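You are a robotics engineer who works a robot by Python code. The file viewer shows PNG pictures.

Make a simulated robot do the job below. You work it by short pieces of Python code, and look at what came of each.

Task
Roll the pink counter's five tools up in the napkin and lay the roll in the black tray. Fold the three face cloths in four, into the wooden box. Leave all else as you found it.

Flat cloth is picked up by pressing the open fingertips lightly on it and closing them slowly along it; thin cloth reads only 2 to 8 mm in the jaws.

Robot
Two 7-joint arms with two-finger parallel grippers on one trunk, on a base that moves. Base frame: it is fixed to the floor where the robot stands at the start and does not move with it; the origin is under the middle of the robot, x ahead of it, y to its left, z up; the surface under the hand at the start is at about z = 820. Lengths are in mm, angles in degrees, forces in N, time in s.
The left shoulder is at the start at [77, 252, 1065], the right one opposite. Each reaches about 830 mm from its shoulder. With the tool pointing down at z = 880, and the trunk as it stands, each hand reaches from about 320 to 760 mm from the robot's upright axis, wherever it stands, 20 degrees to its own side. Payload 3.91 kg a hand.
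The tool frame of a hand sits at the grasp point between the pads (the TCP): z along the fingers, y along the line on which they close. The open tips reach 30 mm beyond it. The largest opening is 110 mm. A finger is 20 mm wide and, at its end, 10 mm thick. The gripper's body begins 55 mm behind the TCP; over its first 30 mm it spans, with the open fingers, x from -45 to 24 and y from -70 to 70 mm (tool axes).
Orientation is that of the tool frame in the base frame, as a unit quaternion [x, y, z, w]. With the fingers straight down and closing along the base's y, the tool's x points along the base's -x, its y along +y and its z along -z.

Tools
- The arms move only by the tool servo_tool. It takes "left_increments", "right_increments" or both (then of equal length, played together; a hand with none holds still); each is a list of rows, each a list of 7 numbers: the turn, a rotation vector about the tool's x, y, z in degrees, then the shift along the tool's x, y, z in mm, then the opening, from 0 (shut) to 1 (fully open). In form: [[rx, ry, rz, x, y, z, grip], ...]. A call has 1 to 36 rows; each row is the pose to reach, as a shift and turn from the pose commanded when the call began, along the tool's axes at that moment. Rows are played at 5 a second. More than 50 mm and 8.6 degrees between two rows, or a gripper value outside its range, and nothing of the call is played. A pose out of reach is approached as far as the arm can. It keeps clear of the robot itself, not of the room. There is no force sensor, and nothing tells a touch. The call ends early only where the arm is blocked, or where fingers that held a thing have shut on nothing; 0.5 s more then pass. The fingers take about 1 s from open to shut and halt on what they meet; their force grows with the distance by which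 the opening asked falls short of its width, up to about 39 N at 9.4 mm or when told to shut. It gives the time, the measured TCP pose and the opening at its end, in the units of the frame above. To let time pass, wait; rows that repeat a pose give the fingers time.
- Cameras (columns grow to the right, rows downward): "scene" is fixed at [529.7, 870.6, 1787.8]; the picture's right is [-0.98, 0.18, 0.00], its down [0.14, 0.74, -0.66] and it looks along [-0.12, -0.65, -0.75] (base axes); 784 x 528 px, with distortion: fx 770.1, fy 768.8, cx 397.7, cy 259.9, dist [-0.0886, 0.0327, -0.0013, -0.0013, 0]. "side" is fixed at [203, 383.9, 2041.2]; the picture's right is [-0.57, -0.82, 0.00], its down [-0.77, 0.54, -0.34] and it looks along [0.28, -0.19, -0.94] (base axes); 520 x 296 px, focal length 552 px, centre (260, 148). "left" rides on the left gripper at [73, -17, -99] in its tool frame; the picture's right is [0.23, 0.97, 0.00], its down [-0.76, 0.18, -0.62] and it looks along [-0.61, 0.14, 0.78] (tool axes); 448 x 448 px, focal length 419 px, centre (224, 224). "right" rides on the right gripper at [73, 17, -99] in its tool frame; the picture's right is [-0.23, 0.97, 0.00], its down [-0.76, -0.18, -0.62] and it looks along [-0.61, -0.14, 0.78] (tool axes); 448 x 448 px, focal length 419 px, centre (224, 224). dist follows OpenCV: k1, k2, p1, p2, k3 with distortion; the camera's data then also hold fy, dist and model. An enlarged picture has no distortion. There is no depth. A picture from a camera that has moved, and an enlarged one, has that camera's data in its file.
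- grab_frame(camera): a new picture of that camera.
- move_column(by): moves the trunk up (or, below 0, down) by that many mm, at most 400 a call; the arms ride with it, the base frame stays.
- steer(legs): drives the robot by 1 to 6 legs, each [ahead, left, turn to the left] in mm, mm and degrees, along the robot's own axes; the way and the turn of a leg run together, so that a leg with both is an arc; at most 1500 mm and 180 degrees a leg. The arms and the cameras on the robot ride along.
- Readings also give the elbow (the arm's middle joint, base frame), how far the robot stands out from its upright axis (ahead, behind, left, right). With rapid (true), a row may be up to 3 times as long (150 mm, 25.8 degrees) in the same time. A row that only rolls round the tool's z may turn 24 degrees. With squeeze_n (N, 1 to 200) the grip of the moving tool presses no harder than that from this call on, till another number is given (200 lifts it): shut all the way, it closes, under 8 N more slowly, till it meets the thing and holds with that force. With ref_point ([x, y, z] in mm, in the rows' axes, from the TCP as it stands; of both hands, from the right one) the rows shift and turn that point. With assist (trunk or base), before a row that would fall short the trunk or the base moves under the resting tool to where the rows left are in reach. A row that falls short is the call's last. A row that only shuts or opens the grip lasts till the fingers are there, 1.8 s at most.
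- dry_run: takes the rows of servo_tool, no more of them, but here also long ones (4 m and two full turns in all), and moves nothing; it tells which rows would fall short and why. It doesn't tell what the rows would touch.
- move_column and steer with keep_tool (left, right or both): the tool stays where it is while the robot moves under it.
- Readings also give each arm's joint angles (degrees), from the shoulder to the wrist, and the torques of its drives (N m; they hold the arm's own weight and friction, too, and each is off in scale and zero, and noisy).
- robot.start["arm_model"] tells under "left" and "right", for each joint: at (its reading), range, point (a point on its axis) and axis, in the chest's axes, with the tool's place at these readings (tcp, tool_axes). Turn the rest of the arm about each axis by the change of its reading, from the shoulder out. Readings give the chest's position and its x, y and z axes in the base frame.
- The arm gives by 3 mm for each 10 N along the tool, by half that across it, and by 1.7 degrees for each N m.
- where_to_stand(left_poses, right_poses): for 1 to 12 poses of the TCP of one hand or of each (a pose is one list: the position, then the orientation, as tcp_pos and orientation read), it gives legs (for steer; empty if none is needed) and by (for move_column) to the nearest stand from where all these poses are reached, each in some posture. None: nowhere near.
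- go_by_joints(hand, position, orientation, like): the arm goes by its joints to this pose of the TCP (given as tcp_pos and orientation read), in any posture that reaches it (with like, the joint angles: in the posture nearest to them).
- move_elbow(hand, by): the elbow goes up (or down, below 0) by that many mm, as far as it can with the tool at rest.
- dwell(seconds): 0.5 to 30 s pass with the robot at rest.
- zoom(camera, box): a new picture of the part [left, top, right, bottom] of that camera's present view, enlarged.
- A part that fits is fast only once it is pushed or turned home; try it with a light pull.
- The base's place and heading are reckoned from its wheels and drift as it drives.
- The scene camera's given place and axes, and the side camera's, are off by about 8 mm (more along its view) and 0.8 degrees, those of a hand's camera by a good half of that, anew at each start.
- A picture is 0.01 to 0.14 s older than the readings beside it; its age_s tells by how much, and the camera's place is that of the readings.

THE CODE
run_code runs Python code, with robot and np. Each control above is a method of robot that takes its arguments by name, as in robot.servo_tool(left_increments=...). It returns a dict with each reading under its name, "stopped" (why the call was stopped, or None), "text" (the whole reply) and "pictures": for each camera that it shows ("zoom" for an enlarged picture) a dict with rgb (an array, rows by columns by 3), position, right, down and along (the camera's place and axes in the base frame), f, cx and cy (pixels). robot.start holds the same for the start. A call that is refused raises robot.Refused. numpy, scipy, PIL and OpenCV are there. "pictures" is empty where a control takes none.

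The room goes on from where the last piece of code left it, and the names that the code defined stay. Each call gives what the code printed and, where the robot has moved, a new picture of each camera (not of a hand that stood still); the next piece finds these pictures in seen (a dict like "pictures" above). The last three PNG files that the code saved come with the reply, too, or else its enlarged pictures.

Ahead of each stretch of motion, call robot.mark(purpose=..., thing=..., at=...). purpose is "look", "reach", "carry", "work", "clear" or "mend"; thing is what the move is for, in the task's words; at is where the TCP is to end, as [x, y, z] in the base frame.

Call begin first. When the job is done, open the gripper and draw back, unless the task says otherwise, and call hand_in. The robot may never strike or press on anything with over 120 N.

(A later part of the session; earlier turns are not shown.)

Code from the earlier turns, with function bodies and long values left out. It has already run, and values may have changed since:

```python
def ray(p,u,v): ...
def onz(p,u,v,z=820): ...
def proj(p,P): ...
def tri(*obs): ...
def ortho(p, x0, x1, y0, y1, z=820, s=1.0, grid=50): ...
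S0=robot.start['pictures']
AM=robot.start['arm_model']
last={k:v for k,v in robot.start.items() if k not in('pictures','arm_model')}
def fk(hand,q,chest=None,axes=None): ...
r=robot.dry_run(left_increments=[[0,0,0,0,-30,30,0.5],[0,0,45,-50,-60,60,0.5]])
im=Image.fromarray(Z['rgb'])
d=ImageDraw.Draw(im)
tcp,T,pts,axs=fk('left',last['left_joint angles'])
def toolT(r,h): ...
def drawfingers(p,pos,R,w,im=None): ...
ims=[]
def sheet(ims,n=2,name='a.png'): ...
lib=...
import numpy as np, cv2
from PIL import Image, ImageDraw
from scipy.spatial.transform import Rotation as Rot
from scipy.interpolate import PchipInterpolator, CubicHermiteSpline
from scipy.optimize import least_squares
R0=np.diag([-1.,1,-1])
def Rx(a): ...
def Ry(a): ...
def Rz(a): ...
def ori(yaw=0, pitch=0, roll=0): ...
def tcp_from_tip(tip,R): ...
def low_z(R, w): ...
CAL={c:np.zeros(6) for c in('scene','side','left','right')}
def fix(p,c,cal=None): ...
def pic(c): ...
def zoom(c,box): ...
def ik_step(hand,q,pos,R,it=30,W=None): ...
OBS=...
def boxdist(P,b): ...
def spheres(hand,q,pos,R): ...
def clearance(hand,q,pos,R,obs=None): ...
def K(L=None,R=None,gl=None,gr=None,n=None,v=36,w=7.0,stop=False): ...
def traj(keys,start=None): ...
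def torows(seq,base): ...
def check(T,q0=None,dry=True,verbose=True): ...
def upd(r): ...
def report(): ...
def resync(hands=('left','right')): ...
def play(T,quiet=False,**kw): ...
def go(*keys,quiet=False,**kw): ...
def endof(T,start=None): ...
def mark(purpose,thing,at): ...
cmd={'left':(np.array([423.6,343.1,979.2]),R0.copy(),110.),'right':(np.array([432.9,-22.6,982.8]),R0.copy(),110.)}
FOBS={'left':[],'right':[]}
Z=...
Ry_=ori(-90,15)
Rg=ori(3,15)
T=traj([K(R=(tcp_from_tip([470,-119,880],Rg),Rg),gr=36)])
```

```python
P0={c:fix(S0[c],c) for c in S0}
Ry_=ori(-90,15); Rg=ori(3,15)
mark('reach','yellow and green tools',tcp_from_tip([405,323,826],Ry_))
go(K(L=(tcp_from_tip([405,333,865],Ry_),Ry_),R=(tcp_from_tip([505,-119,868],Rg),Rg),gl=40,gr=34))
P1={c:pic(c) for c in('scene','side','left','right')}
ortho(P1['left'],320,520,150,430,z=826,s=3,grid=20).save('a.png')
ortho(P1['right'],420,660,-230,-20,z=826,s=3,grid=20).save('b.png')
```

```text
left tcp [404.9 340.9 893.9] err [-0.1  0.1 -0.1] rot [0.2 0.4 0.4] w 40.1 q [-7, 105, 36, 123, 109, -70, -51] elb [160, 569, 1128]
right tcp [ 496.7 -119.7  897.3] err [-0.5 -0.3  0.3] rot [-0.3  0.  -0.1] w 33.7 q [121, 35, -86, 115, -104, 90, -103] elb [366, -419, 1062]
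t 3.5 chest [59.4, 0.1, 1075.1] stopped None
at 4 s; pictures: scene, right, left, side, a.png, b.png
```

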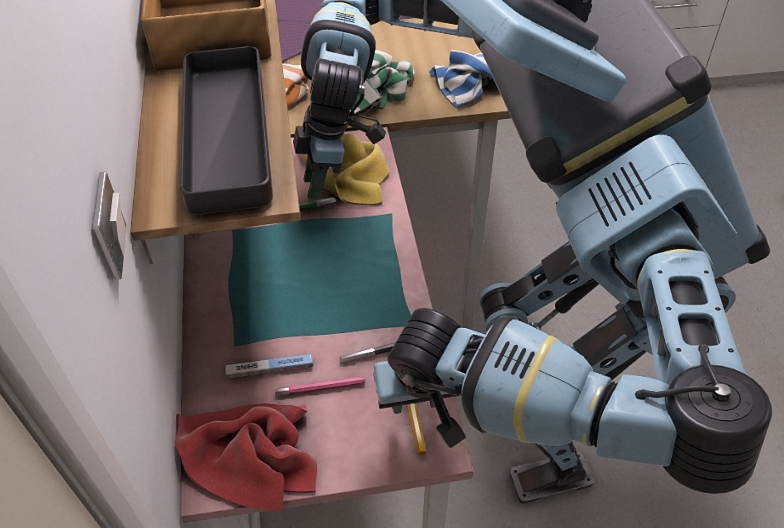

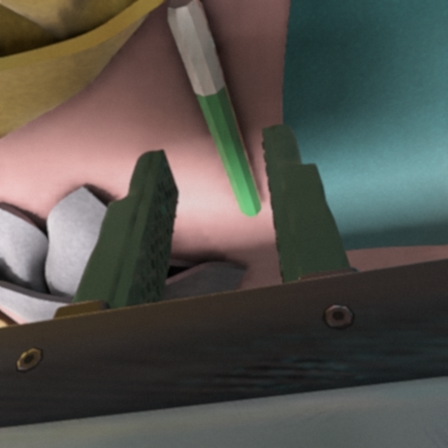

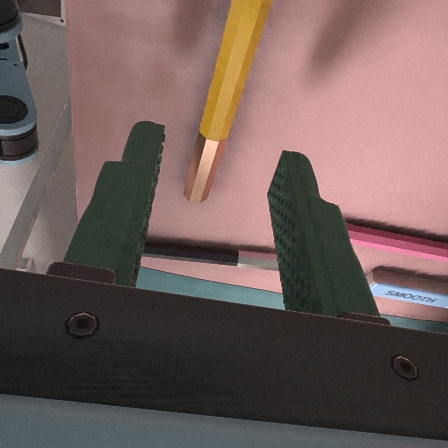

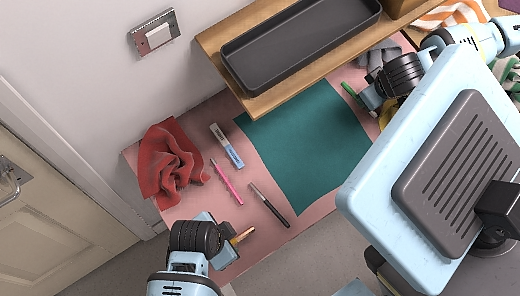

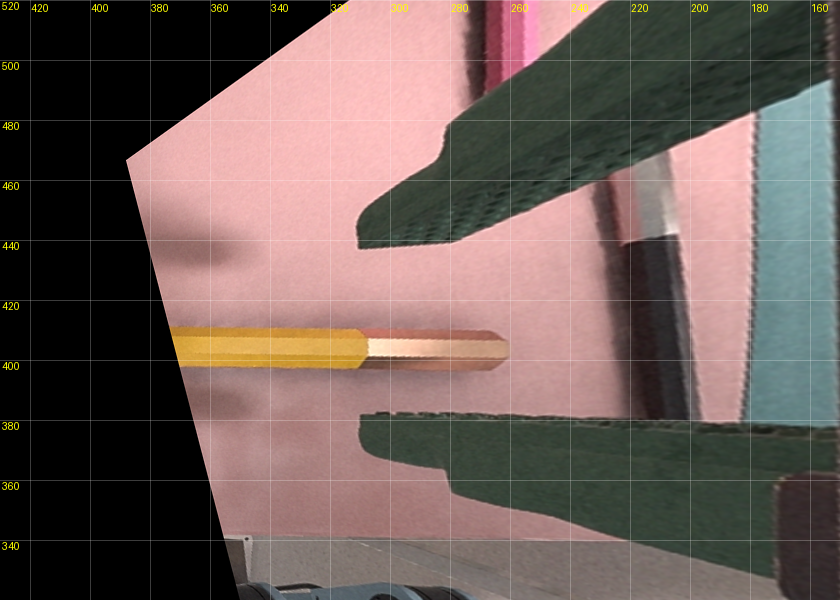

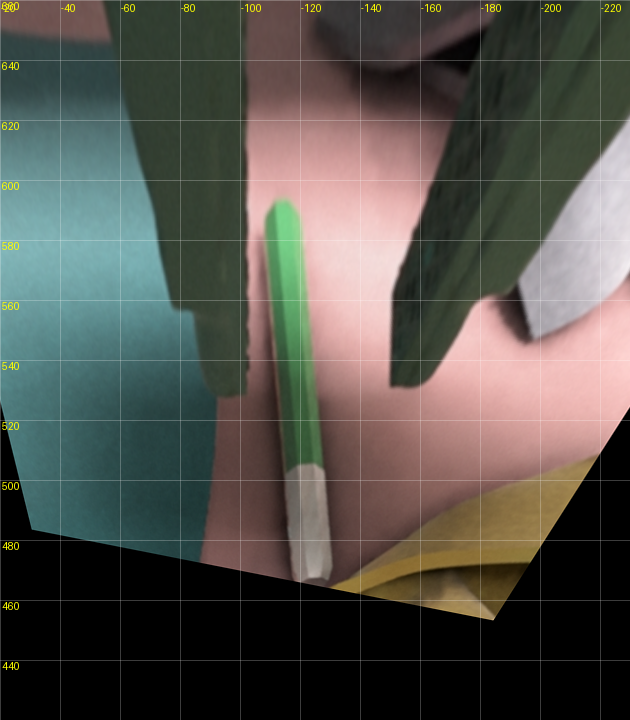

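```python
def crop(p,u,v,half=20,size=240,label=None):
    s=size/(2*half); M=np.array([[s,0,size/2-s*u],[0,s,size/2-s*v]])
    im=Image.fromarray(cv2.warpAffine(np.ascontiguousarray(p['rgb']),M,(size,size),flags=cv2.INTER_CUBIC)); d=ImageDraw.Draw(im,'RGBA')
    c=size/2
    for a,b in(((c-14,c),(c-4,c)),((c+4,c),(c+14,c)),((c,c-14),(c,c-4)),((c,c+4),(c,c+14))): d.line([a,b],fill=(0,255,255,255))
    if label: d.text((2,2),label,fill=(255,255,0,255))
    return im
ZS=zoom('scene',[210,300,490,488]); ZD=zoom('side',[180,100,330,260]); ZS2=zoom('scene',[210,170,430,318])
Image.fromarray(ZS['rgb']).save('a.png'); Image.fromarray(ZD['rgb']).resize((ZD['rgb'].shape[1]*3,ZD['rgb'].shape[0]*3),Image.BICUBIC).save('b.png')
print(ZD['rgb'].shape)
sheet([crop(P0['left'],177,12,label='L0 yellow 177,12'),crop(P1['left'],212,138,label='L1 yellow 212,138'),crop(P0['left'],68,228,label='L0 pink 68,228'),crop(P1['left'],238,255,label='L1 black 238,255'),
       crop(P0['right'],110,180,label='R0 green 110,180'),crop(P1['right'],210,93,label='R1 green 210,93'),crop(P0['right'],158,260,label='R0 gend 158,260'),crop(P1['right'],251,214,label='R1 gend 251,214')],4,'c.png')
```

```text
(296, 520, 3)
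at 4 s; pictures: a.png, b.png, c.png
```

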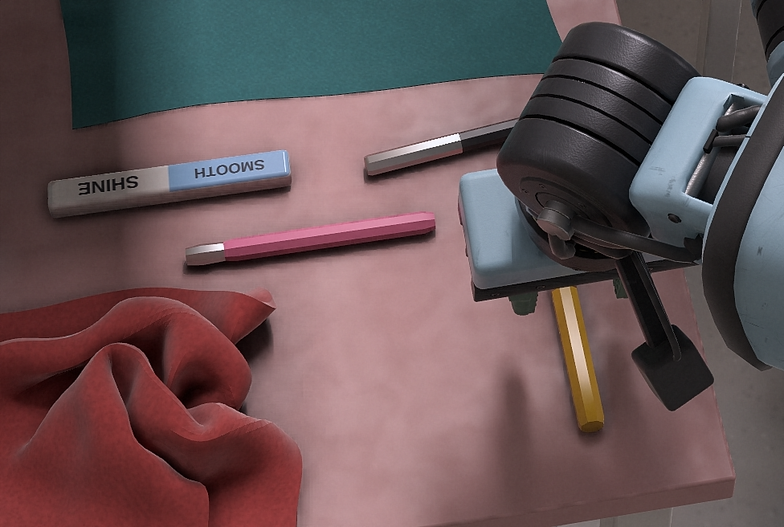

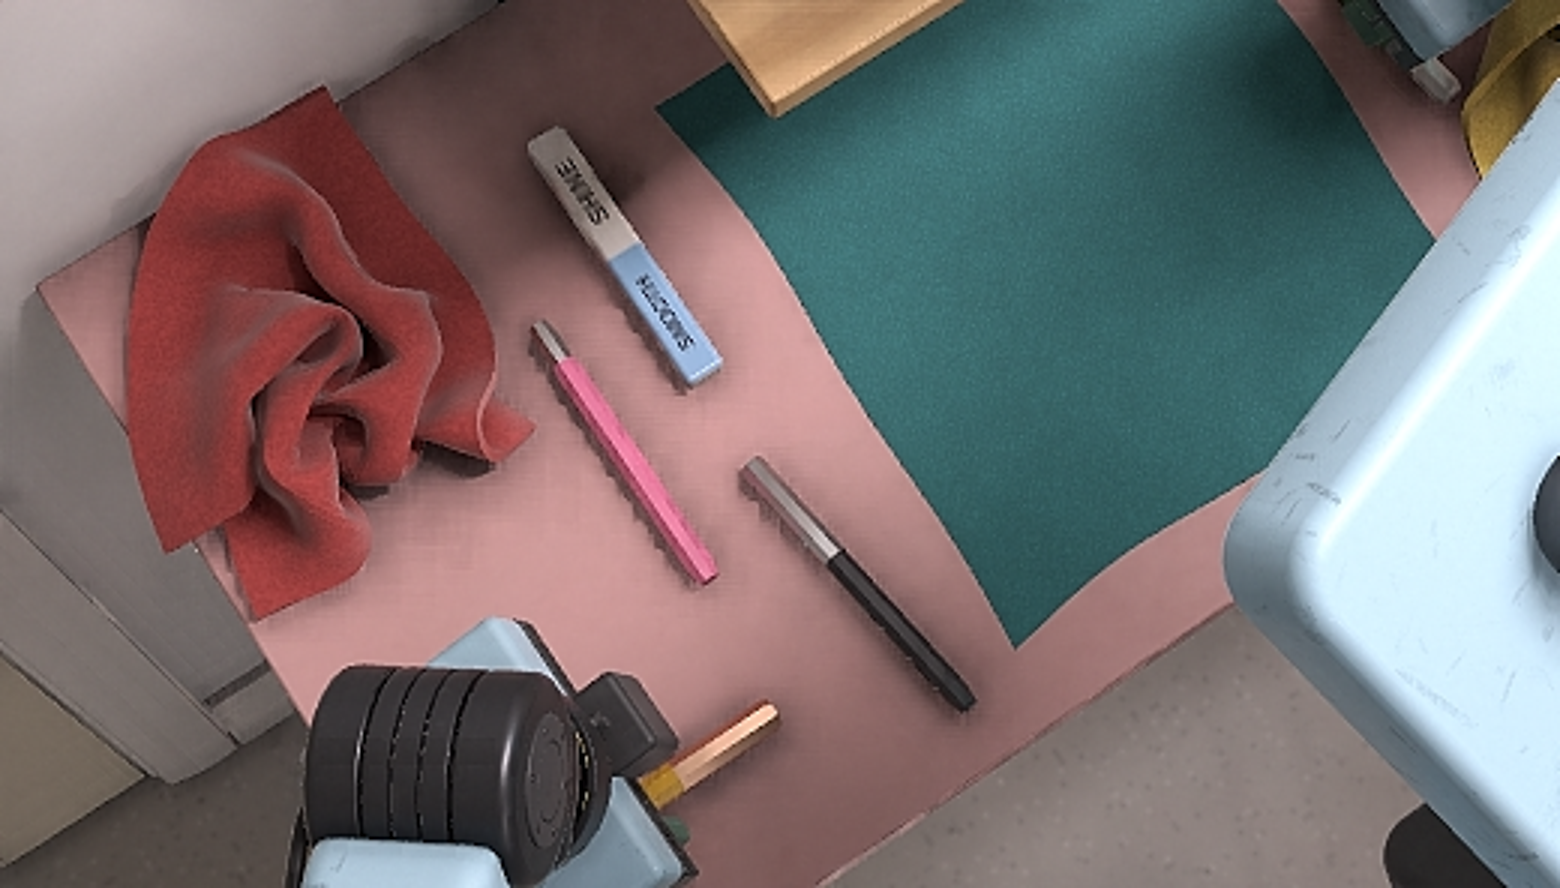

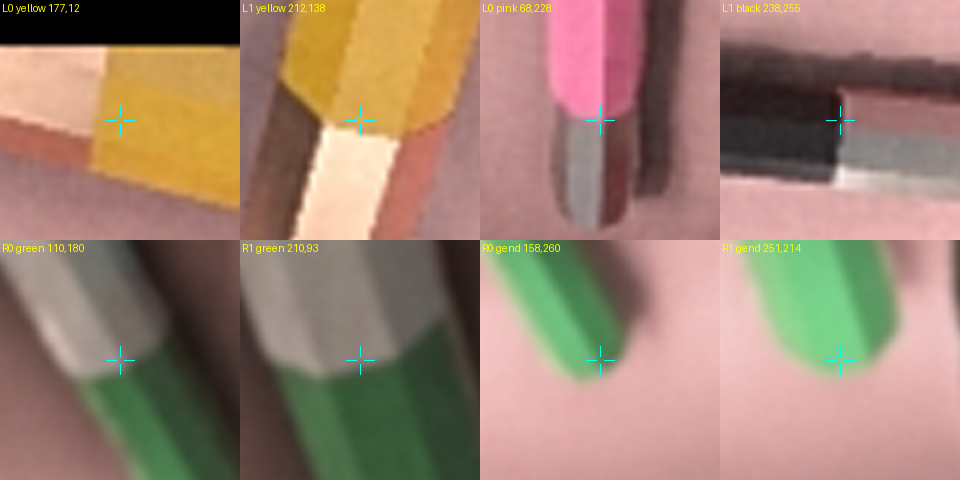

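```python
def lite(p): 
    r=p['raw']; return ({k:v for k,v in r.items() if k!='rgb'},p['cam'])
def ob(p,u,v,s=1.0): return (*lite(p),np.array([u,v],float),s)
def sd3(u,v): return ob(ZD,(u-1)/3,(v-1)/3,1.2)
FEAT={
 'yellowJ':([ob(P0['left'],173.2,10.5,2),ob(P1['left'],212.2,140.3,2.5),sd3(672,774)],13),
 'pinkJ':([ob(P0['left'],65.5,227.5,2),ob(ZS,223,243,2),sd3(565,359)],11),
 'blackJ':([ob(P1['left'],237.7,263,2),ob(ZS,458,136,2),sd3(839,552)],12),
 'greenJ':([ob(P0['right'],107.8,182.8,2),ob(P1['right'],210,94.3,2.5),ob(P0['scene'],316.5,202,1)],12),
 'bufJ':([ob(ZS,168,177,2),sd3(624,252)],11.5),
 'bufE':([ob(ZS,288,163,2),sd3(706,372)],11.5),
 'napFL':([ob(ZS,72,129,2),sd3(655,107)],1),
 'redC':([ob(ZS,275,307,2),sd3(536,428),ob(P0['left'],103,211,2)],None),
 'shelfFL':([ob(P0['scene'],299,211.5,1),sd3(776,105)],None),
 'shelfBL':([ob(P0['scene'],132,233,1),ob(P0['side'],195,37,1)],None),
 'cntBL':([ob(P0['scene'],181,514,1),sd3(39,286)],0),
}
cams=['scene','side','left','right']
def BA(verbose=True):
    names=list(FEAT)
    X0=[tri(*[(fix(p,c),*uv) for p,c,uv,s in FEAT[n][0]])[0] if len(FEAT[n][0])>1 else onz(fix(*FEAT[n][0][0][:2]),*FEAT[n][0][0][2]) for n in names]
    x0=np.r_[np.concatenate([CAL[c] for c in cams]),820,np.concatenate(X0)]
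    def f(x):
        cal={c:x[6*i:6*i+6] for i,c in enumerate(cams)}; zt=x[24]; X=x[25:].reshape(-1,3); r=[]
        for n,P in zip(names,X):
            for p,c,uv,s in FEAT[n][0]: r+=list((proj(fix(p,c,cal[c]),P)[0]-uv)/s)
            h=FEAT[n][1]
            if h is not None:
                if np.ndim(h)==0: r.append((P[2]-zt-h)/0.8)
                else: r+=list((P-h)/3)
        for h in('left','right'):
            for Z,P,a in FOBS[h]: r+=list((proj(fix(Z,h,cal[h]),P)[0]-a)/3)
            r+=list(cal[h][:3]/2.5)+list(cal[h][3:]/0.3)
        for c in('scene','side'): r+=list(cal[c][:3]/[6,6,10])+list(cal[c][3:]/0.55)
        r.append((zt-820)/5)
        return np.array(r)
    s=least_squares(f,x0)
    for i,c in enumerate(cams): CAL[c]=s.x[6*i:6*i+6]; print(c,np.round(CAL[c],2).tolist())
    print('table',s.x[24],'cost',s.cost,'sd',np.sqrt(np.linalg.inv(s.jac.T@s.jac)[24,24]))
    X=dict(zip(names,s.x[25:].reshape(-1,3)))
    if verbose:
        for n in names: print(n,X[n],[np.round(proj(fix(p,c),X[n])[0]-uv,1).tolist() for p,c,uv,s_ in FEAT[n][0]])
    return X,s.x[24]
X,zt=BA()
def refix(p): return fix(p['raw'],p['cam'])
P0={c:refix(p) for c,p in P0.items()}; P1={c:refix(p) for c,p in P1.items()}
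print('yellow hand only',tri((P0['left'],173.2,10.5),(P1['left'],212.2,140.3)))
print('green hand only',tri((P0['right'],107.8,182.8),(P1['right'],210,94.3)))
ortho(P1['scene'],320,760,-340,440,z=zt+3,s=1.5,grid=20).save('a.png')
ortho(P1['side'],320,760,-340,440,z=zt+3,s=1.5,grid=20).save('b.png')
```

```text
scene [5.36, 1.22, 5.73, 0.12, -0.47, -0.54]
side [-1.94, -1.82, -9.41, -0.54, -0.14, -0.31]
left [1.16, 0.37, -0.88, -0.19, 0.24, 0.27]
right [0.73, 0.6, -3.84, 0.01, 0.11, -0.26]
table 818.915049735119 cost 41.93508265525893 sd 1.5033521965795194
yellowJ [404.7 313.7 832.2] [[-0.2, -0.5], [2.3, -1.2], [0.9, 0.3]]
pinkJ [576.1 255.2 829.8] [[-2.6, 2.3], [1.8, 2.0], [0.1, -0.4]]
blackJ [443.9 208.6 830. ] [[2.3, 4.8], [3.3, 0.4], [-0.8, -0.2]]
greenJ [ 499.9 -121.2  831.4] [[0.8, 0.4], [-1.1, -3.2], [-1.6, 0.1]]
bufJ [602.3 208.6 830.5] [[0.9, 0.8], [0.1, -1.0]]
bufE [538.3 210.1 830.4] [[0.5, 0.1], [-0.2, -0.4]]
napFL [653.5 160.1 819.9] [[0.6, 0.2], [-0.1, -0.5]]
redC [557.3 284.4 816.1] [[-6.7, -5.6], [-0.8, 4.2], [3.7, -4.3]]
shelfFL [ 527.1  178.9 1106.2] [[0.8, 0.4], [-0.2, -1.1]]
shelfBL [ 733.8  177.8 1104.4] [[0.0, 0.0], [-0.0, -0.0]]
cntBL [732.6 419.6 819.1] [[0.3, 1.0], [0.9, -0.9]]
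yellow hand only (array([404.1, 314. , 833.8]), [0.4, 0.4])
green hand only (array([ 498.3, -120.5,  834.8]), [0.7, 0.7])
at 4 s; pictures: a.png, b.png
```

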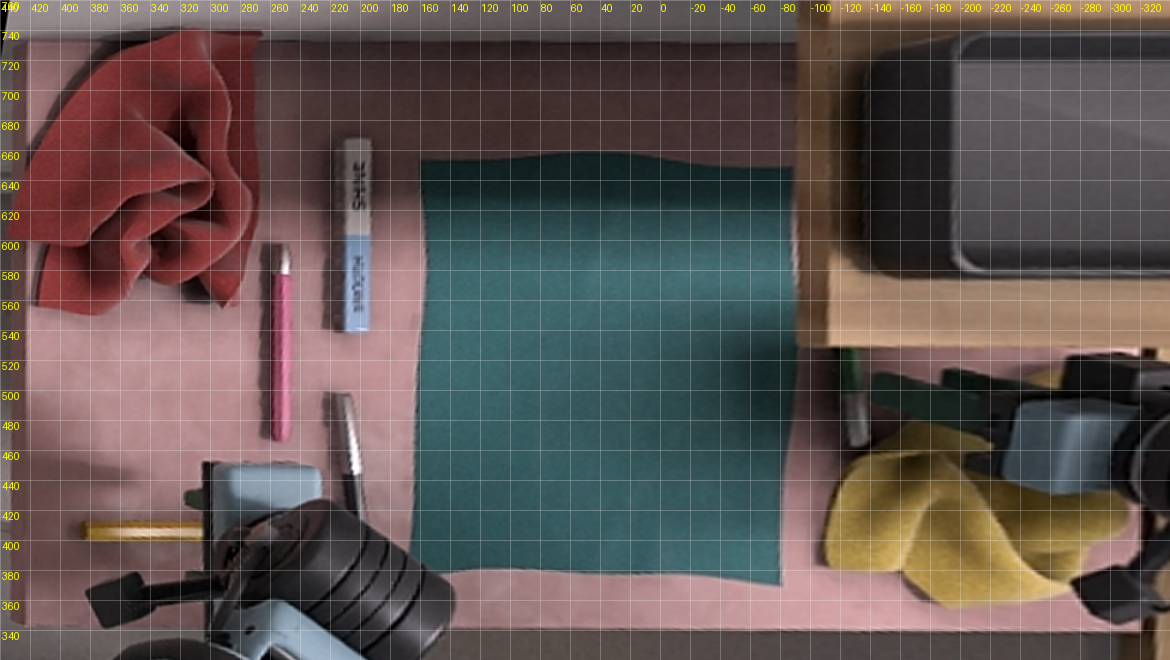

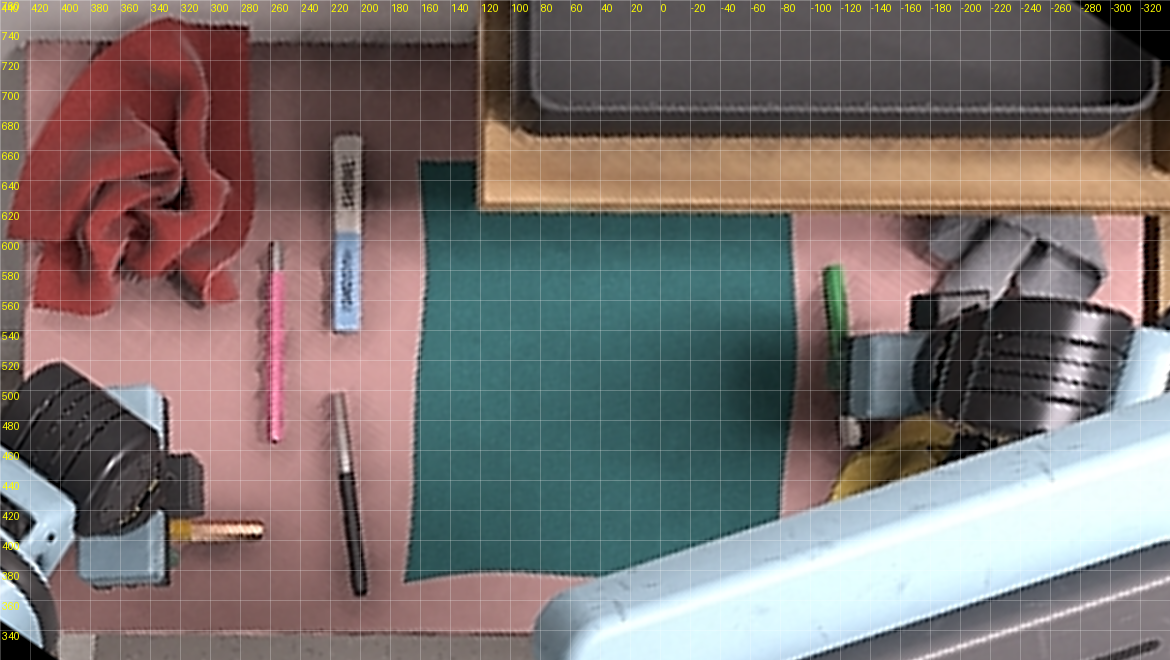

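```python
FEAT['redC']=(FEAT['redC'][0][:2],None)
X,zt=BA(False)
OBS['shelf']=([525,-520,1085],[740,181,1107]); OBS['wall']=([734,-2000,0],[900,2000,2500])
def rollpose(h,phi,cx=440,cz=840,lean=30,off=35,yc=42):
    R=Ry(phi)@ori(-90,lean if h=='left' else -lean)
    c=np.array([cx,yc+(off if h=='left' else -off),cz])
    return (c-R[:,2]*20,R)
for cx in (470,430):
  for lean in (25,35):
    print('--- cx',cx,'lean',lean)
    keys=[K(L=rollpose('left',0,cx,900,lean),R=rollpose('right',0,cx,900,lean),v=45,w=8)]
    T=traj(keys); s=endof(T); q=check(T,q0={},verbose=False)
    T2=traj([K(L=rollpose('left',-45,cx,lean=lean),R=rollpose('right',-45,cx,lean=lean))],s); q=check(T2,q0=q); s=endof(T2,s)
    T3=traj([K(L=rollpose('left',50,cx,lean=lean),R=rollpose('right',50,cx,lean=lean))],s); q=check(T3,q0=q)
    seqs={h:[(*rollpose(h,0,cx,900,lean),50),(*rollpose(h,-30,cx,lean=lean),50),(*rollpose(h,-45,cx,lean=lean),50),(*rollpose(h,0,cx,lean=lean),50),(*rollpose(h,50,cx,lean=lean),50)] for h in('left','right')}
    print(robot.dry_run(**{h+'_increments':torows(s_,cmd[h]) for h,s_ in seqs.items()})['text'])
```

```text
scene [6.92, 2.9, 4.86, 0.17, -0.5, -0.7]
side [-1.84, -2.34, -7.45, -0.62, -0.16, -0.51]
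left [1.62, 0.13, -0.96, -0.29, 0.08, 0.22]
right [0.71, 0.62, -3.84, 0.02, 0.12, -0.26]
table 818.7880352055198 cost 32.96671483237609 sd 1.5135828184699731
--- cx 470 lean 25
left 7 rows; ikerr 0.1 q [-45, 141, 56, 138, 20, -56, 28] elbow [346, 444, 1108] {'shelf': (20, 'wrist', 0), 'counter': (11, 'body', 6)}
right 7 rows; ikerr 0.1 q [104, 29, -91, 131, -156, 75, 6] elbow [367, -389, 971] {'shelf': (20, 'wrist', 0), 'counter': (11, 'body', 6), 'box': (47, 'fore', 0)}
left 16 rows; ikerr 53.3 q [-66, 147, 94, 82, 132, -89, -29] elbow [369, 408, 1025] {'shelf': (11, 'wrist', 13), 'counter': (4, 'body', 15), 'tray': (36, 'wrist', 13)}
right 16 rows; ikerr 0.2 q [104, 13, -76, 64, -56, 98, -25] elbow [394, -296, 969] {'shelf': (16, 'wrist', 8), 'counter': (4, 'body', 15), 'tray': (44, 'wrist', 9), 'box': (45, 'fore', 9)}
left hand would fall short: row 5 (row 5: joint 1, 2 at its end (1 is at the shoulder); short by 8.0 mm and 21.0 degrees; another posture of the arm reaches the last pose; with assist the robot looks for a place from which the rows are in reach)
--- cx 470 lean 35
left 7 rows; ikerr 0.1 q [-51, 132, 60, 136, 15, -42, 21] elbow [318, 482, 1076] {'shelf': (23, 'wrist', 0), 'counter': (4, 'body', 6)}
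right 7 rows; ikerr 0.1 q [96, 36, -84, 131, -156, 61, -3] elbow [336, -421, 940] {'shelf': (21, 'wrist', 0), 'counter': (4, 'body', 6), 'box': (57, 'fore', 0)}
left 16 rows; ikerr 9.8 q [-66, 147, 83, 80, 144, -82, -36] elbow [368, 408, 1019] {'shelf': (36, 'wrist', 8), 'counter': (-3, 'body', 15)}
right 16 rows; ikerr 0.2 q [101, 19, -74, 71, -53, 89, -23] elbow [382, -330, 955] {'shelf': (34, 'wrist', 8), 'counter': (-3, 'body', 15)}
left hand would fall short: row 5 (row 5: joint 1, 2 at its end (1 is at the shoulder); short by 3.0 mm and 7.0 degrees; another posture of the arm reaches the last pose; with assist the robot looks for a place from which the rows are in reach)
--- cx 430 lean 25
left 7 rows; ikerr 3.7 q [-42, 144, 51, 144, 16, -61, 36] elbow [354, 428, 1125] {'counter': (11, 'body', 6)}
right 7 rows; ikerr 0.1 q [105, 28, -95, 137, -158, 81, 12] elbow [371, -381, 973] {'shelf': (51, 'fore', 0), 'counter': (11, 'body', 6)}
left 16 rows; ikerr 46.0 q [-66, 147, 85, 87, 138, -85, -29] elbow [368, 408, 1020] {'shelf': (27, 'wrist', 9), 'counter': (4, 'body', 15)}
right 16 rows; ikerr 0.2 q [103, 18, -77, 77, -55, 92, -19] elbow [386, -325, 962] {'shelf': (27, 'wrist', 9), 'counter': (4, 'body', 15), 'box': (59, 'fore', 10)}
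left hand would fall short: row 5 (row 5: joint 1, 2 at its end (1 is at the shoulder); short by 3.0 mm and 9.0 degrees; another posture of the arm reaches the last pose; with assist the robot looks for a place from which the rows are in reach)
--- cx 430 lean 35
left 7 rows; ikerr 0.0 q [-51, 132, 57, 143, 10, -48, 26] elbow [317, 483, 1077] {'counter': (4, 'body', 6)}
right 7 rows; ikerr 0.1 q [95, 35, -87, 137, -161, 67, 2] elbow [334, -420, 934] {'counter': (4, 'body', 6)}
left 16 rows; ikerr 0.2 q [-60, 146, 73, 88, 150, -75, -38] elbow [367, 417, 1046] {'shelf': (47, 'wrist', 9), 'counter': (-3, 'body', 15)}
right 16 rows; ikerr 0.1 q [98, 23, -74, 84, -55, 84, -18] elbow [370, -356, 945] {'shelf': (45, 'wrist', 9), 'counter': (-3, 'body', 15)}
every row is in reach
at 4 s; pictures: scene, side
```

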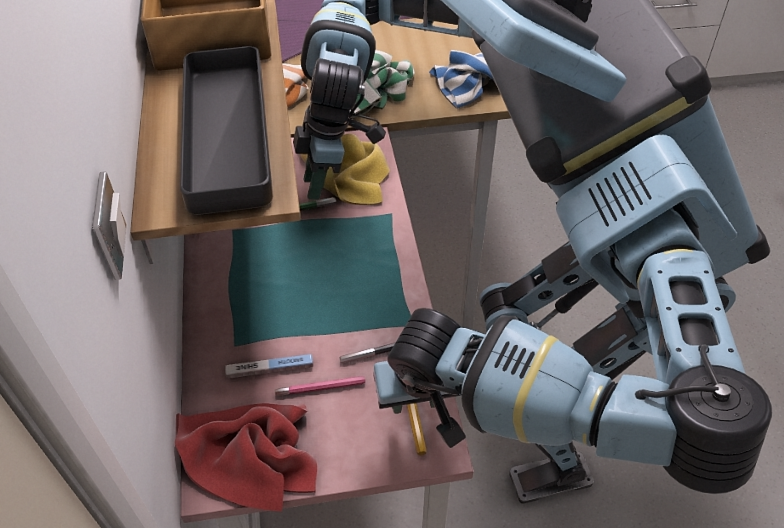

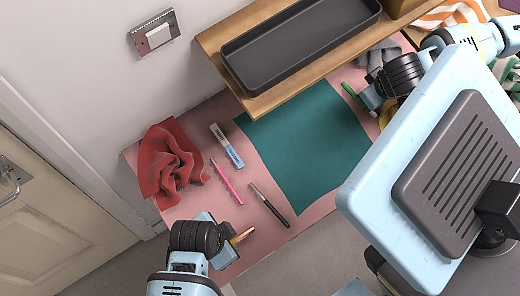

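```python
ZT={'left':820.5,'right':821.5}
def at_low(x,y,zlow,R,w=12):
    # TCP pose whose tip centre is over x,y and whose lowest fingertip corner is at zlow
    p=tcp_from_tip([x,y,0],R); p[2]=zlow-low_z(R,w); return (p,R)
def up(pose,dz,dx=0,dy=0): return (pose[0]+[dx,dy,dz],pose[1])
Rg=ori(4.5,15)
gy=at_low(404.5,324,ZT['left']+1.2,Ry_); gg=at_low(519,-119,ZT['right']+1.2,Rg)
mark('reach','yellow and green tools',gy[0])
T=traj([K(L=gy,R=gg,gl=30,gr=28,n=4,stop=True),K(gl=0,gr=0,n=1,stop=True),K(n=1)]); check(T,dry=False)
play(T,squeeze_n=15)
```

```text
left 6 rows; ikerr 0.2 q [-13, 107, 34, 124, 105, -63, -50] elbow [174, 566, 1126] {}
right 6 rows; ikerr 0.2 q [117, 35, -89, 112, -109, 86, -107] elbow [366, -417, 1040] {'shelf': (25, 'wrist', 1), 'box': (53, 'fore', 0)}
left tcp [403.9 332.1 853.3] err [-0.6  0.3  0. ] rot [0.2 0.2 0.2] w 0.0 q [-14, 107, 34, 124, 104, -63, -50] elb [173, 566, 1124]
right tcp [ 510.8 -120.   854.4] err [-0.5 -0.4  0.1] rot [ 0.  -0.1 -0.4] w 12.6 q [118, 35, -90, 112, -108, 85, -106] elb [366, -417, 1044]
t 6.5 chest [59.5, 0.1, 1075.0] stopped None
at 6 s; pictures: scene, right, left, side
```

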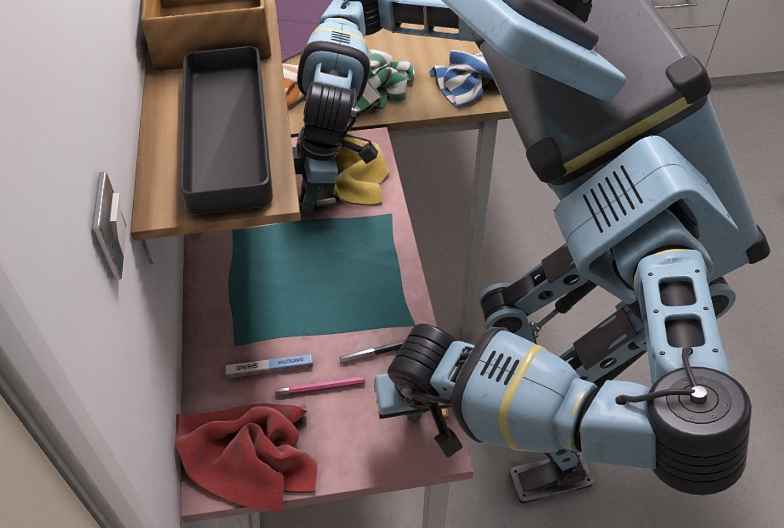

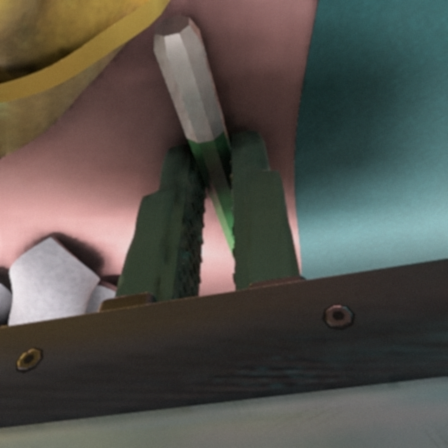

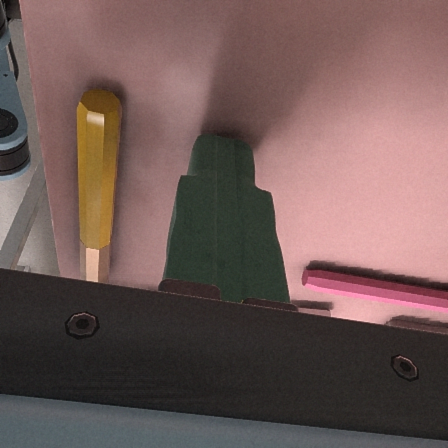

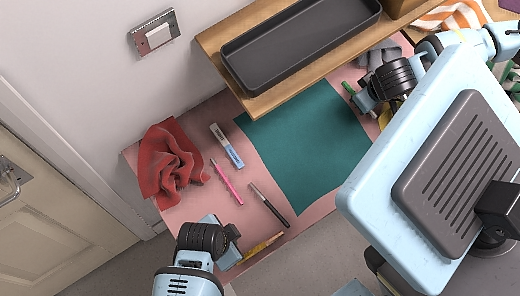

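```python
P2={c:pic(c) for c in('scene','side','left','right')}
ZL=zoom('left',[270,230,400,360]); ZL2=zoom('left',[40,70,290,320]); ZR=zoom('right',[120,10,320,260])
sheet([Image.fromarray(z['rgb']) for z in(ZL,ZL2,ZR)],3,'a.png')
sheet([crop(P0['left'],69,87,label='L0 pink end 69,87'),crop(P2['left'],308,277,label='L2 308,277'),crop(P2['left'],97,247,label='L2 yel 97,247')],3,'b.png')
ortho(P2['left'],320,500,240,430,z=826,s=4,grid=20).save('c.png')
```

```text
at 6 s; pictures: a.png, b.png, c.png
```

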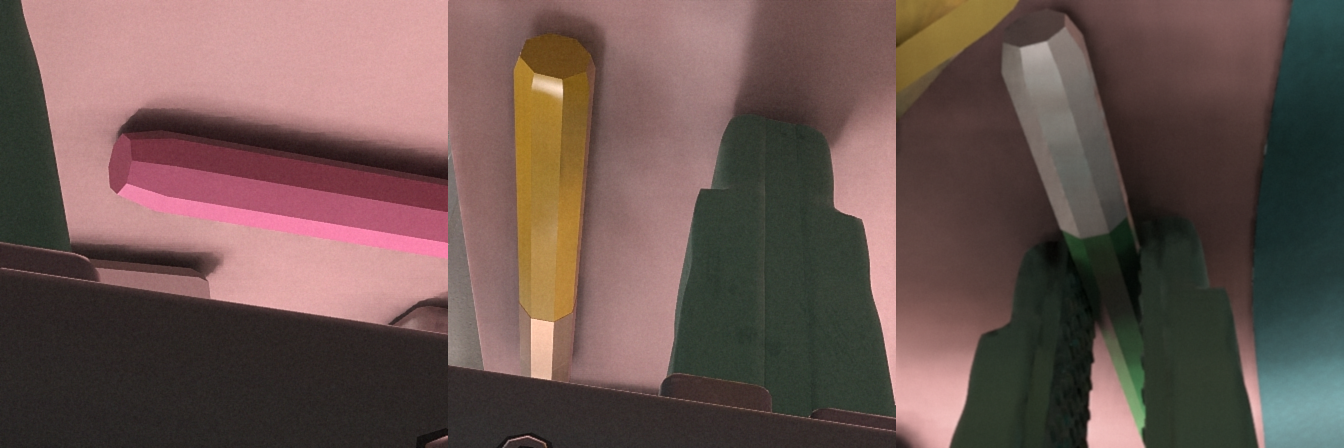

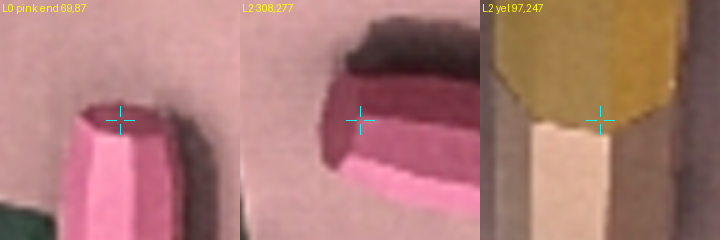

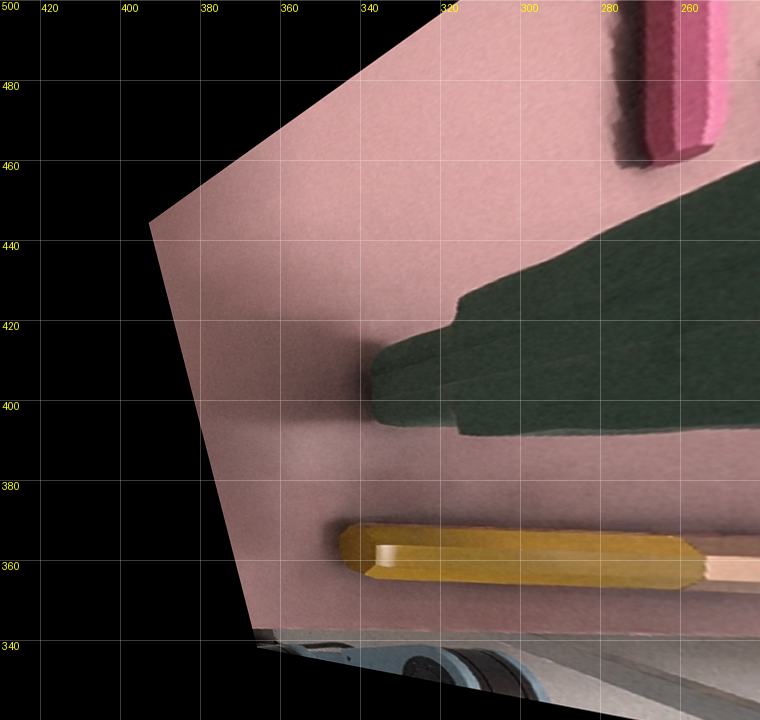

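```python
P0={c:refix(p) for c,p in P0.items()}; P1={c:refix(p) for c,p in P1.items()}
print('pink end centre',tri((P0['left'],69,87),(ZL,120,163)))
print('green J',tri((P0['right'],107.8,182.8),(P1['right'],210,94.3)),tri((P1['right'],210,94.3),(ZR,1094-896,235)),tri((P0['right'],107.8,182.8),(ZR,1094-896,235)))
# counter front edge in L1 and L2, black tool
for z in(812,816,820,824):
    print(z,'edge L1',onz(P1['left'],67,20,z),onz(P1['left'],78,200,z),'L2',onz(P2['left'],21,10,z),onz(P2['left'],55,230,z))
for z in(822,826,830,834):
    print(z,'yellow end',onz(ZL2,553-448,55,z-6),'J',onz(ZL2,545-448,319,z), 'L0 end',onz(P0['left'],308,41,z-6),'J',onz(P0['left'],173.2,10.5,z),'L1 J',onz(P1['left'],212.2,140.3,z))
ZS=zoom('scene',[370,370,490,450]); ZD=zoom('side',[200,205,310,290])
sheet([Image.fromarray(ZS['rgb']),Image.fromarray(ZD['rgb'])],2,'a.png')
```

```text
pink end centre (array([462.9, 257.5, 824.9]), [0.7, 0.7])
green J (array([ 498.3, -120.5,  834.8]), [0.7, 0.7]) (array([ 499.3, -121.1,  834.4]), [0.3, 0.3]) (array([ 498.4, -120.8,  834.5]), [0.7, 0.7])
812 edge L1 [338.  339.9 812. ] [336.5 224.5 812. ] L2 [337.2 355.8 812. ] [336.2 242.  812. ]
816 edge L1 [339.2 342.3 816. ] [337.8 229.8 816. ] L2 [338.9 358.2 816. ] [337.9 248.3 816. ]
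820 edge L1 [340.5 344.8 820. ] [339.1 235.2 820. ] L2 [340.6 360.7 820. ] [339.7 254.6 820. ]
824 edge L1 [341.8 347.2 824. ] [340.4 240.5 824. ] L2 [342.3 363.1 824. ] [341.4 260.9 824. ]
822 yellow end [360.  332.4 816. ] J [358.  247.6 822. ] L0 end [407.1 393.7 816. ] J [407.5 313.1 822. ] L1 J [404.9 303.4 822. ]
826 yellow end [360.9 335.8 820. ] J [359.1 254.3 826. ] L0 end [406.2 392.6 820. ] J [406.6 313.3 826. ] L1 J [404.5 307.  826. ]
830 yellow end [361.9 339.2 824. ] J [360.2 261.  830. ] L0 end [405.3 391.6 824. ] J [405.7 313.6 830. ] L1 J [404.1 310.6 830. ]
834 yellow end [362.9 342.5 828. ] J [361.3 267.6 834. ] L0 end [404.4 390.6 828. ] J [404.8 313.8 834. ] L1 J [403.6 314.2 834. ]
at 6 s; pictures: a.png
```

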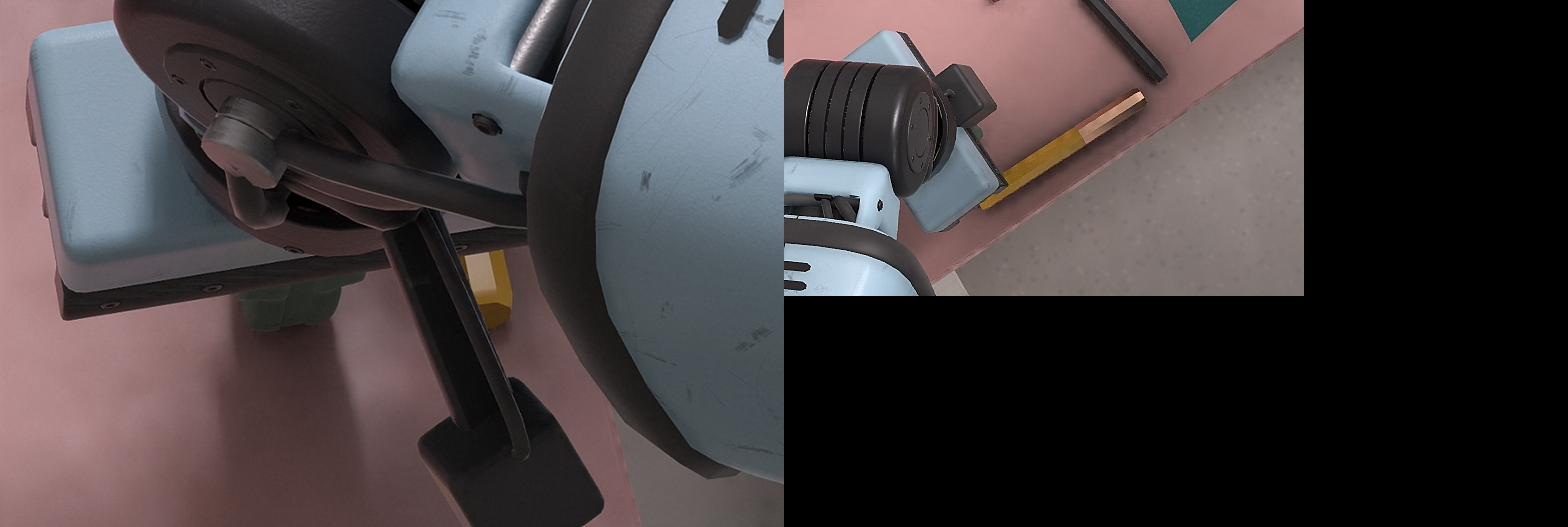

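```python
ZT={'left':819.4,'right':822.0}
Rv=ori(-91,0); Rgp=ori(-90,15)
gy=at_low(361.3,278,ZT['left']+0.3,Rv)
pg=at_low(452.5,44,ZT['right']+2.5,Rgp)
mark('mend','yellow tool',gy[0])
T=traj([K(L=up(cmd['left'],24,-3,-4),R=(cmd['right'][0]+[-12,8,24],ori(0,15)),gl=8,n=2),
        K(L=up(gy,26),R=(pg[0]+[10,-70,30],ori(-55,15)),gl=30,n=8),
        K(L=up(gy,12),R=up(pg,20),n=5),
        K(L=gy,R=up(pg,8),n=3)])
check(T,dry=False); play(T)
P3={c:pic(c) for c in('scene','left','right')}
ortho(P3['left'],320,420,200,360,z=826,s=4,grid=20).save('a.png')
```

```text
left 19 rows; ikerr 0.2 q [-15, 122, 35, 138, 93, -63, -22] elbow [235, 524, 1177] {}
right 19 rows; ikerr 0.0 q [119, -3, -90, 84, -94, 105, -3] elbow [407, -204, 1048] {'shelf': (20, 'fore', 15), 'box': (55, 'fore', 1)}
left tcp [360.6 278.3 849.6] err [-0.7  0.3 -0.1] rot [-0.1  0.1  0. ] w 29.9 q [-16, 122, 35, 138, 92, -63, -22] elb [236, 524, 1179]
right tcp [452.9  52.1 863.4] err [ 0.4  0.3 -0.7] rot [-0.  -0.1 -0.1] w 12.6 q [125, -4, -98, 84, -87, 98, -3] elb [406, -202, 1084]
t 10.7 chest [59.0, 0.1, 1078.4] stopped None
at 11 s; pictures: scene, right, left, side, a.png
```

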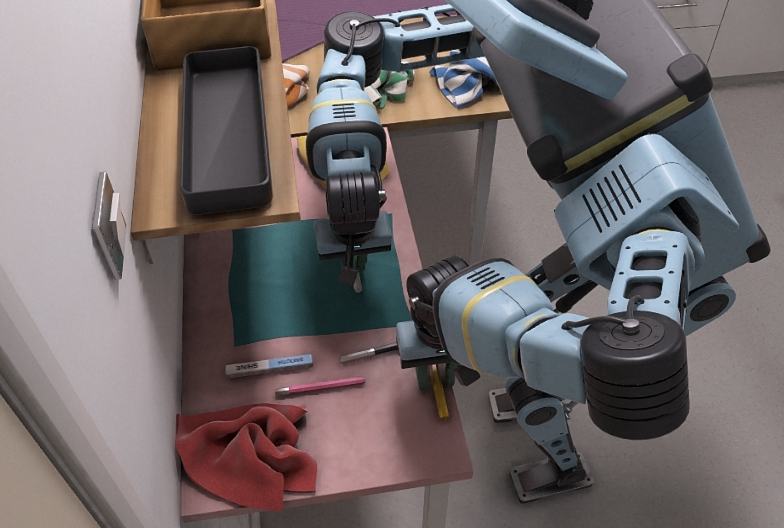

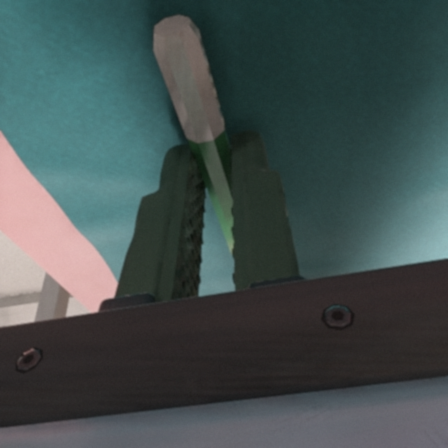

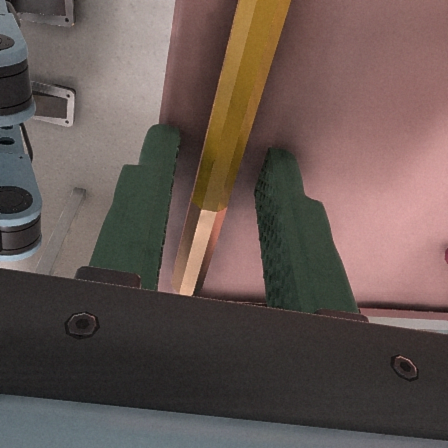

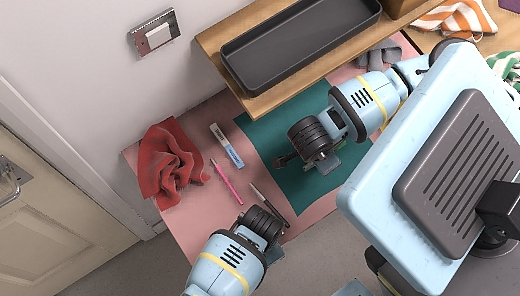

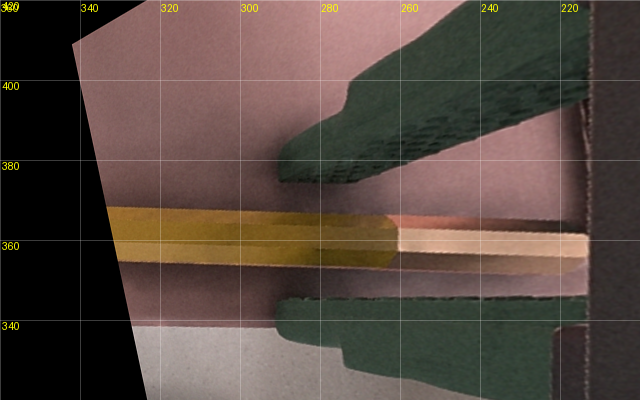

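```python
mark('carry','green tool',pg[0])
pg=at_low(452.5,44,ZT['right']+1.8,Rgp)
go(K(R=pg,gl=15,n=3,stop=True),K(gl=0,gr=22,n=1,stop=True),K(n=2),squeeze_n=12)
```

```text
left tcp [360.7 278.3 849.5] err [-0.6  0.3 -0.2] rot [ 0.3 -0.   0. ] w 13.6 q [-16, 123, 35, 138, 92, -63, -22] elb [237, 522, 1180]
right tcp [453.3  52.  855.6] err [0.8 0.2 0.2] rot [-0.  -0.1 -0.1] w 21.8 q [125, -4, -98, 84, -87, 97, -3] elb [406, -201, 1079]
t 12.5 chest [59.1, 0.1, 1078.4] stopped None
at 13 s; pictures: scene, right, left, side
```

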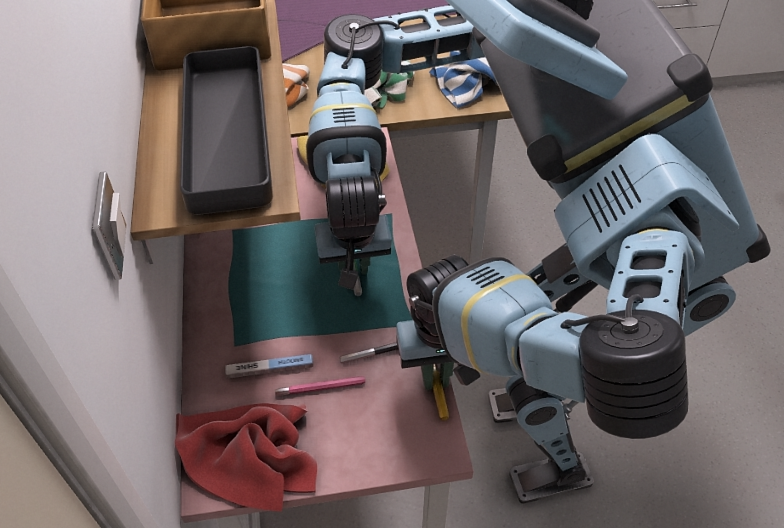

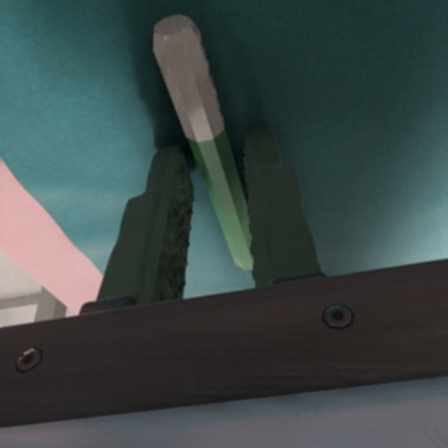

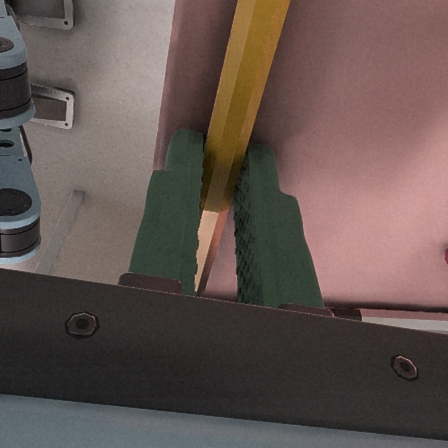

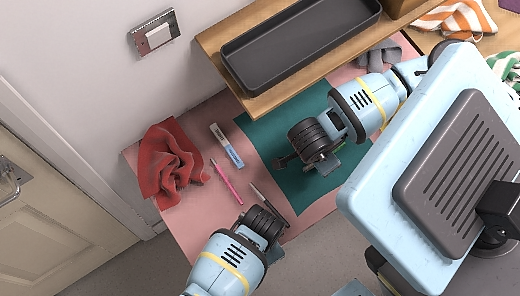

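```python
Rp=Ry(-8)@ori(-90,0)
py=at_low(486,43,ZT['left']+2.2,Rp,w=22)
Rw=ori(-90,-20); wait_R=(tcp_from_tip([410,-150,905],Rw),Rw)
T=traj([K(L=up(cmd['left'],25,3,0),R=up(cmd['right'],28,-3,4),n=2),
        K(L=(np.array([430,170,885.]),Ry(-6)@ori(-90,0)),R=wait_R,n=6),
        K(L=up(py,18,-2,0),n=5),K(L=up(py,6),n=2)])
check(T)
# posture family for the left arm at the placing pose
def family(h,pos,R,q0,steps=40,step=6):
    out=[]
    for sg in(1,-1):
        q,e=ik_step(h,q0,pos,R,100); prev=None
        for i in range(steps):
            tcp,Tt,pts,axs=fk(h,q); J=np.vstack([np.cross(axs,tcp-pts).T,200*axs.T]); n=np.linalg.svd(J)[2][-1]
            if prev is None: n=n*np.sign(n[2])*sg
            elif n@prev<0: n=-n
            prev=n; qn=q+n*step; rg=np.array(AM[h]['range'])
            if (qn<rg[:,0]).any() or (qn>rg[:,1]).any(): break
            q,e=ik_step(h,qn,pos,R)
            if i%5==4: out.append((sg*i,np.round(q).astype(int).tolist(),np.round(fk(h,q)[2][3]).astype(int).tolist()))
    return sorted(out)
for o in family('left',*py,last['left_joint angles'],80): print(o)
```

```text
left 16 rows; ikerr 72.4 q [-55, 147, 83, 111, 82, -80, -1] elbow [371, 408, 1078] {'shelf': (18, 'wrist', 13)}
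right 16 rows; ikerr 0.1 q [121, 55, -80, 127, -79, 78, -17] elbow [292, -507, 1069] {'shelf': (18, 'fore', 1), 'box': (54, 'fore', 4)}
dry: left hand would fall short: row 12, 13, 14, 15, 16 (row 12: joint 2 at its end (1 is at the shoulder); short by 31.0 mm and 0.0 degrees; the last pose is in reach with the trunk moved by 150.0 mm; with assist the robot looks for a place from which the rows are in reach)
at 13 s; pictures: scene, side
```

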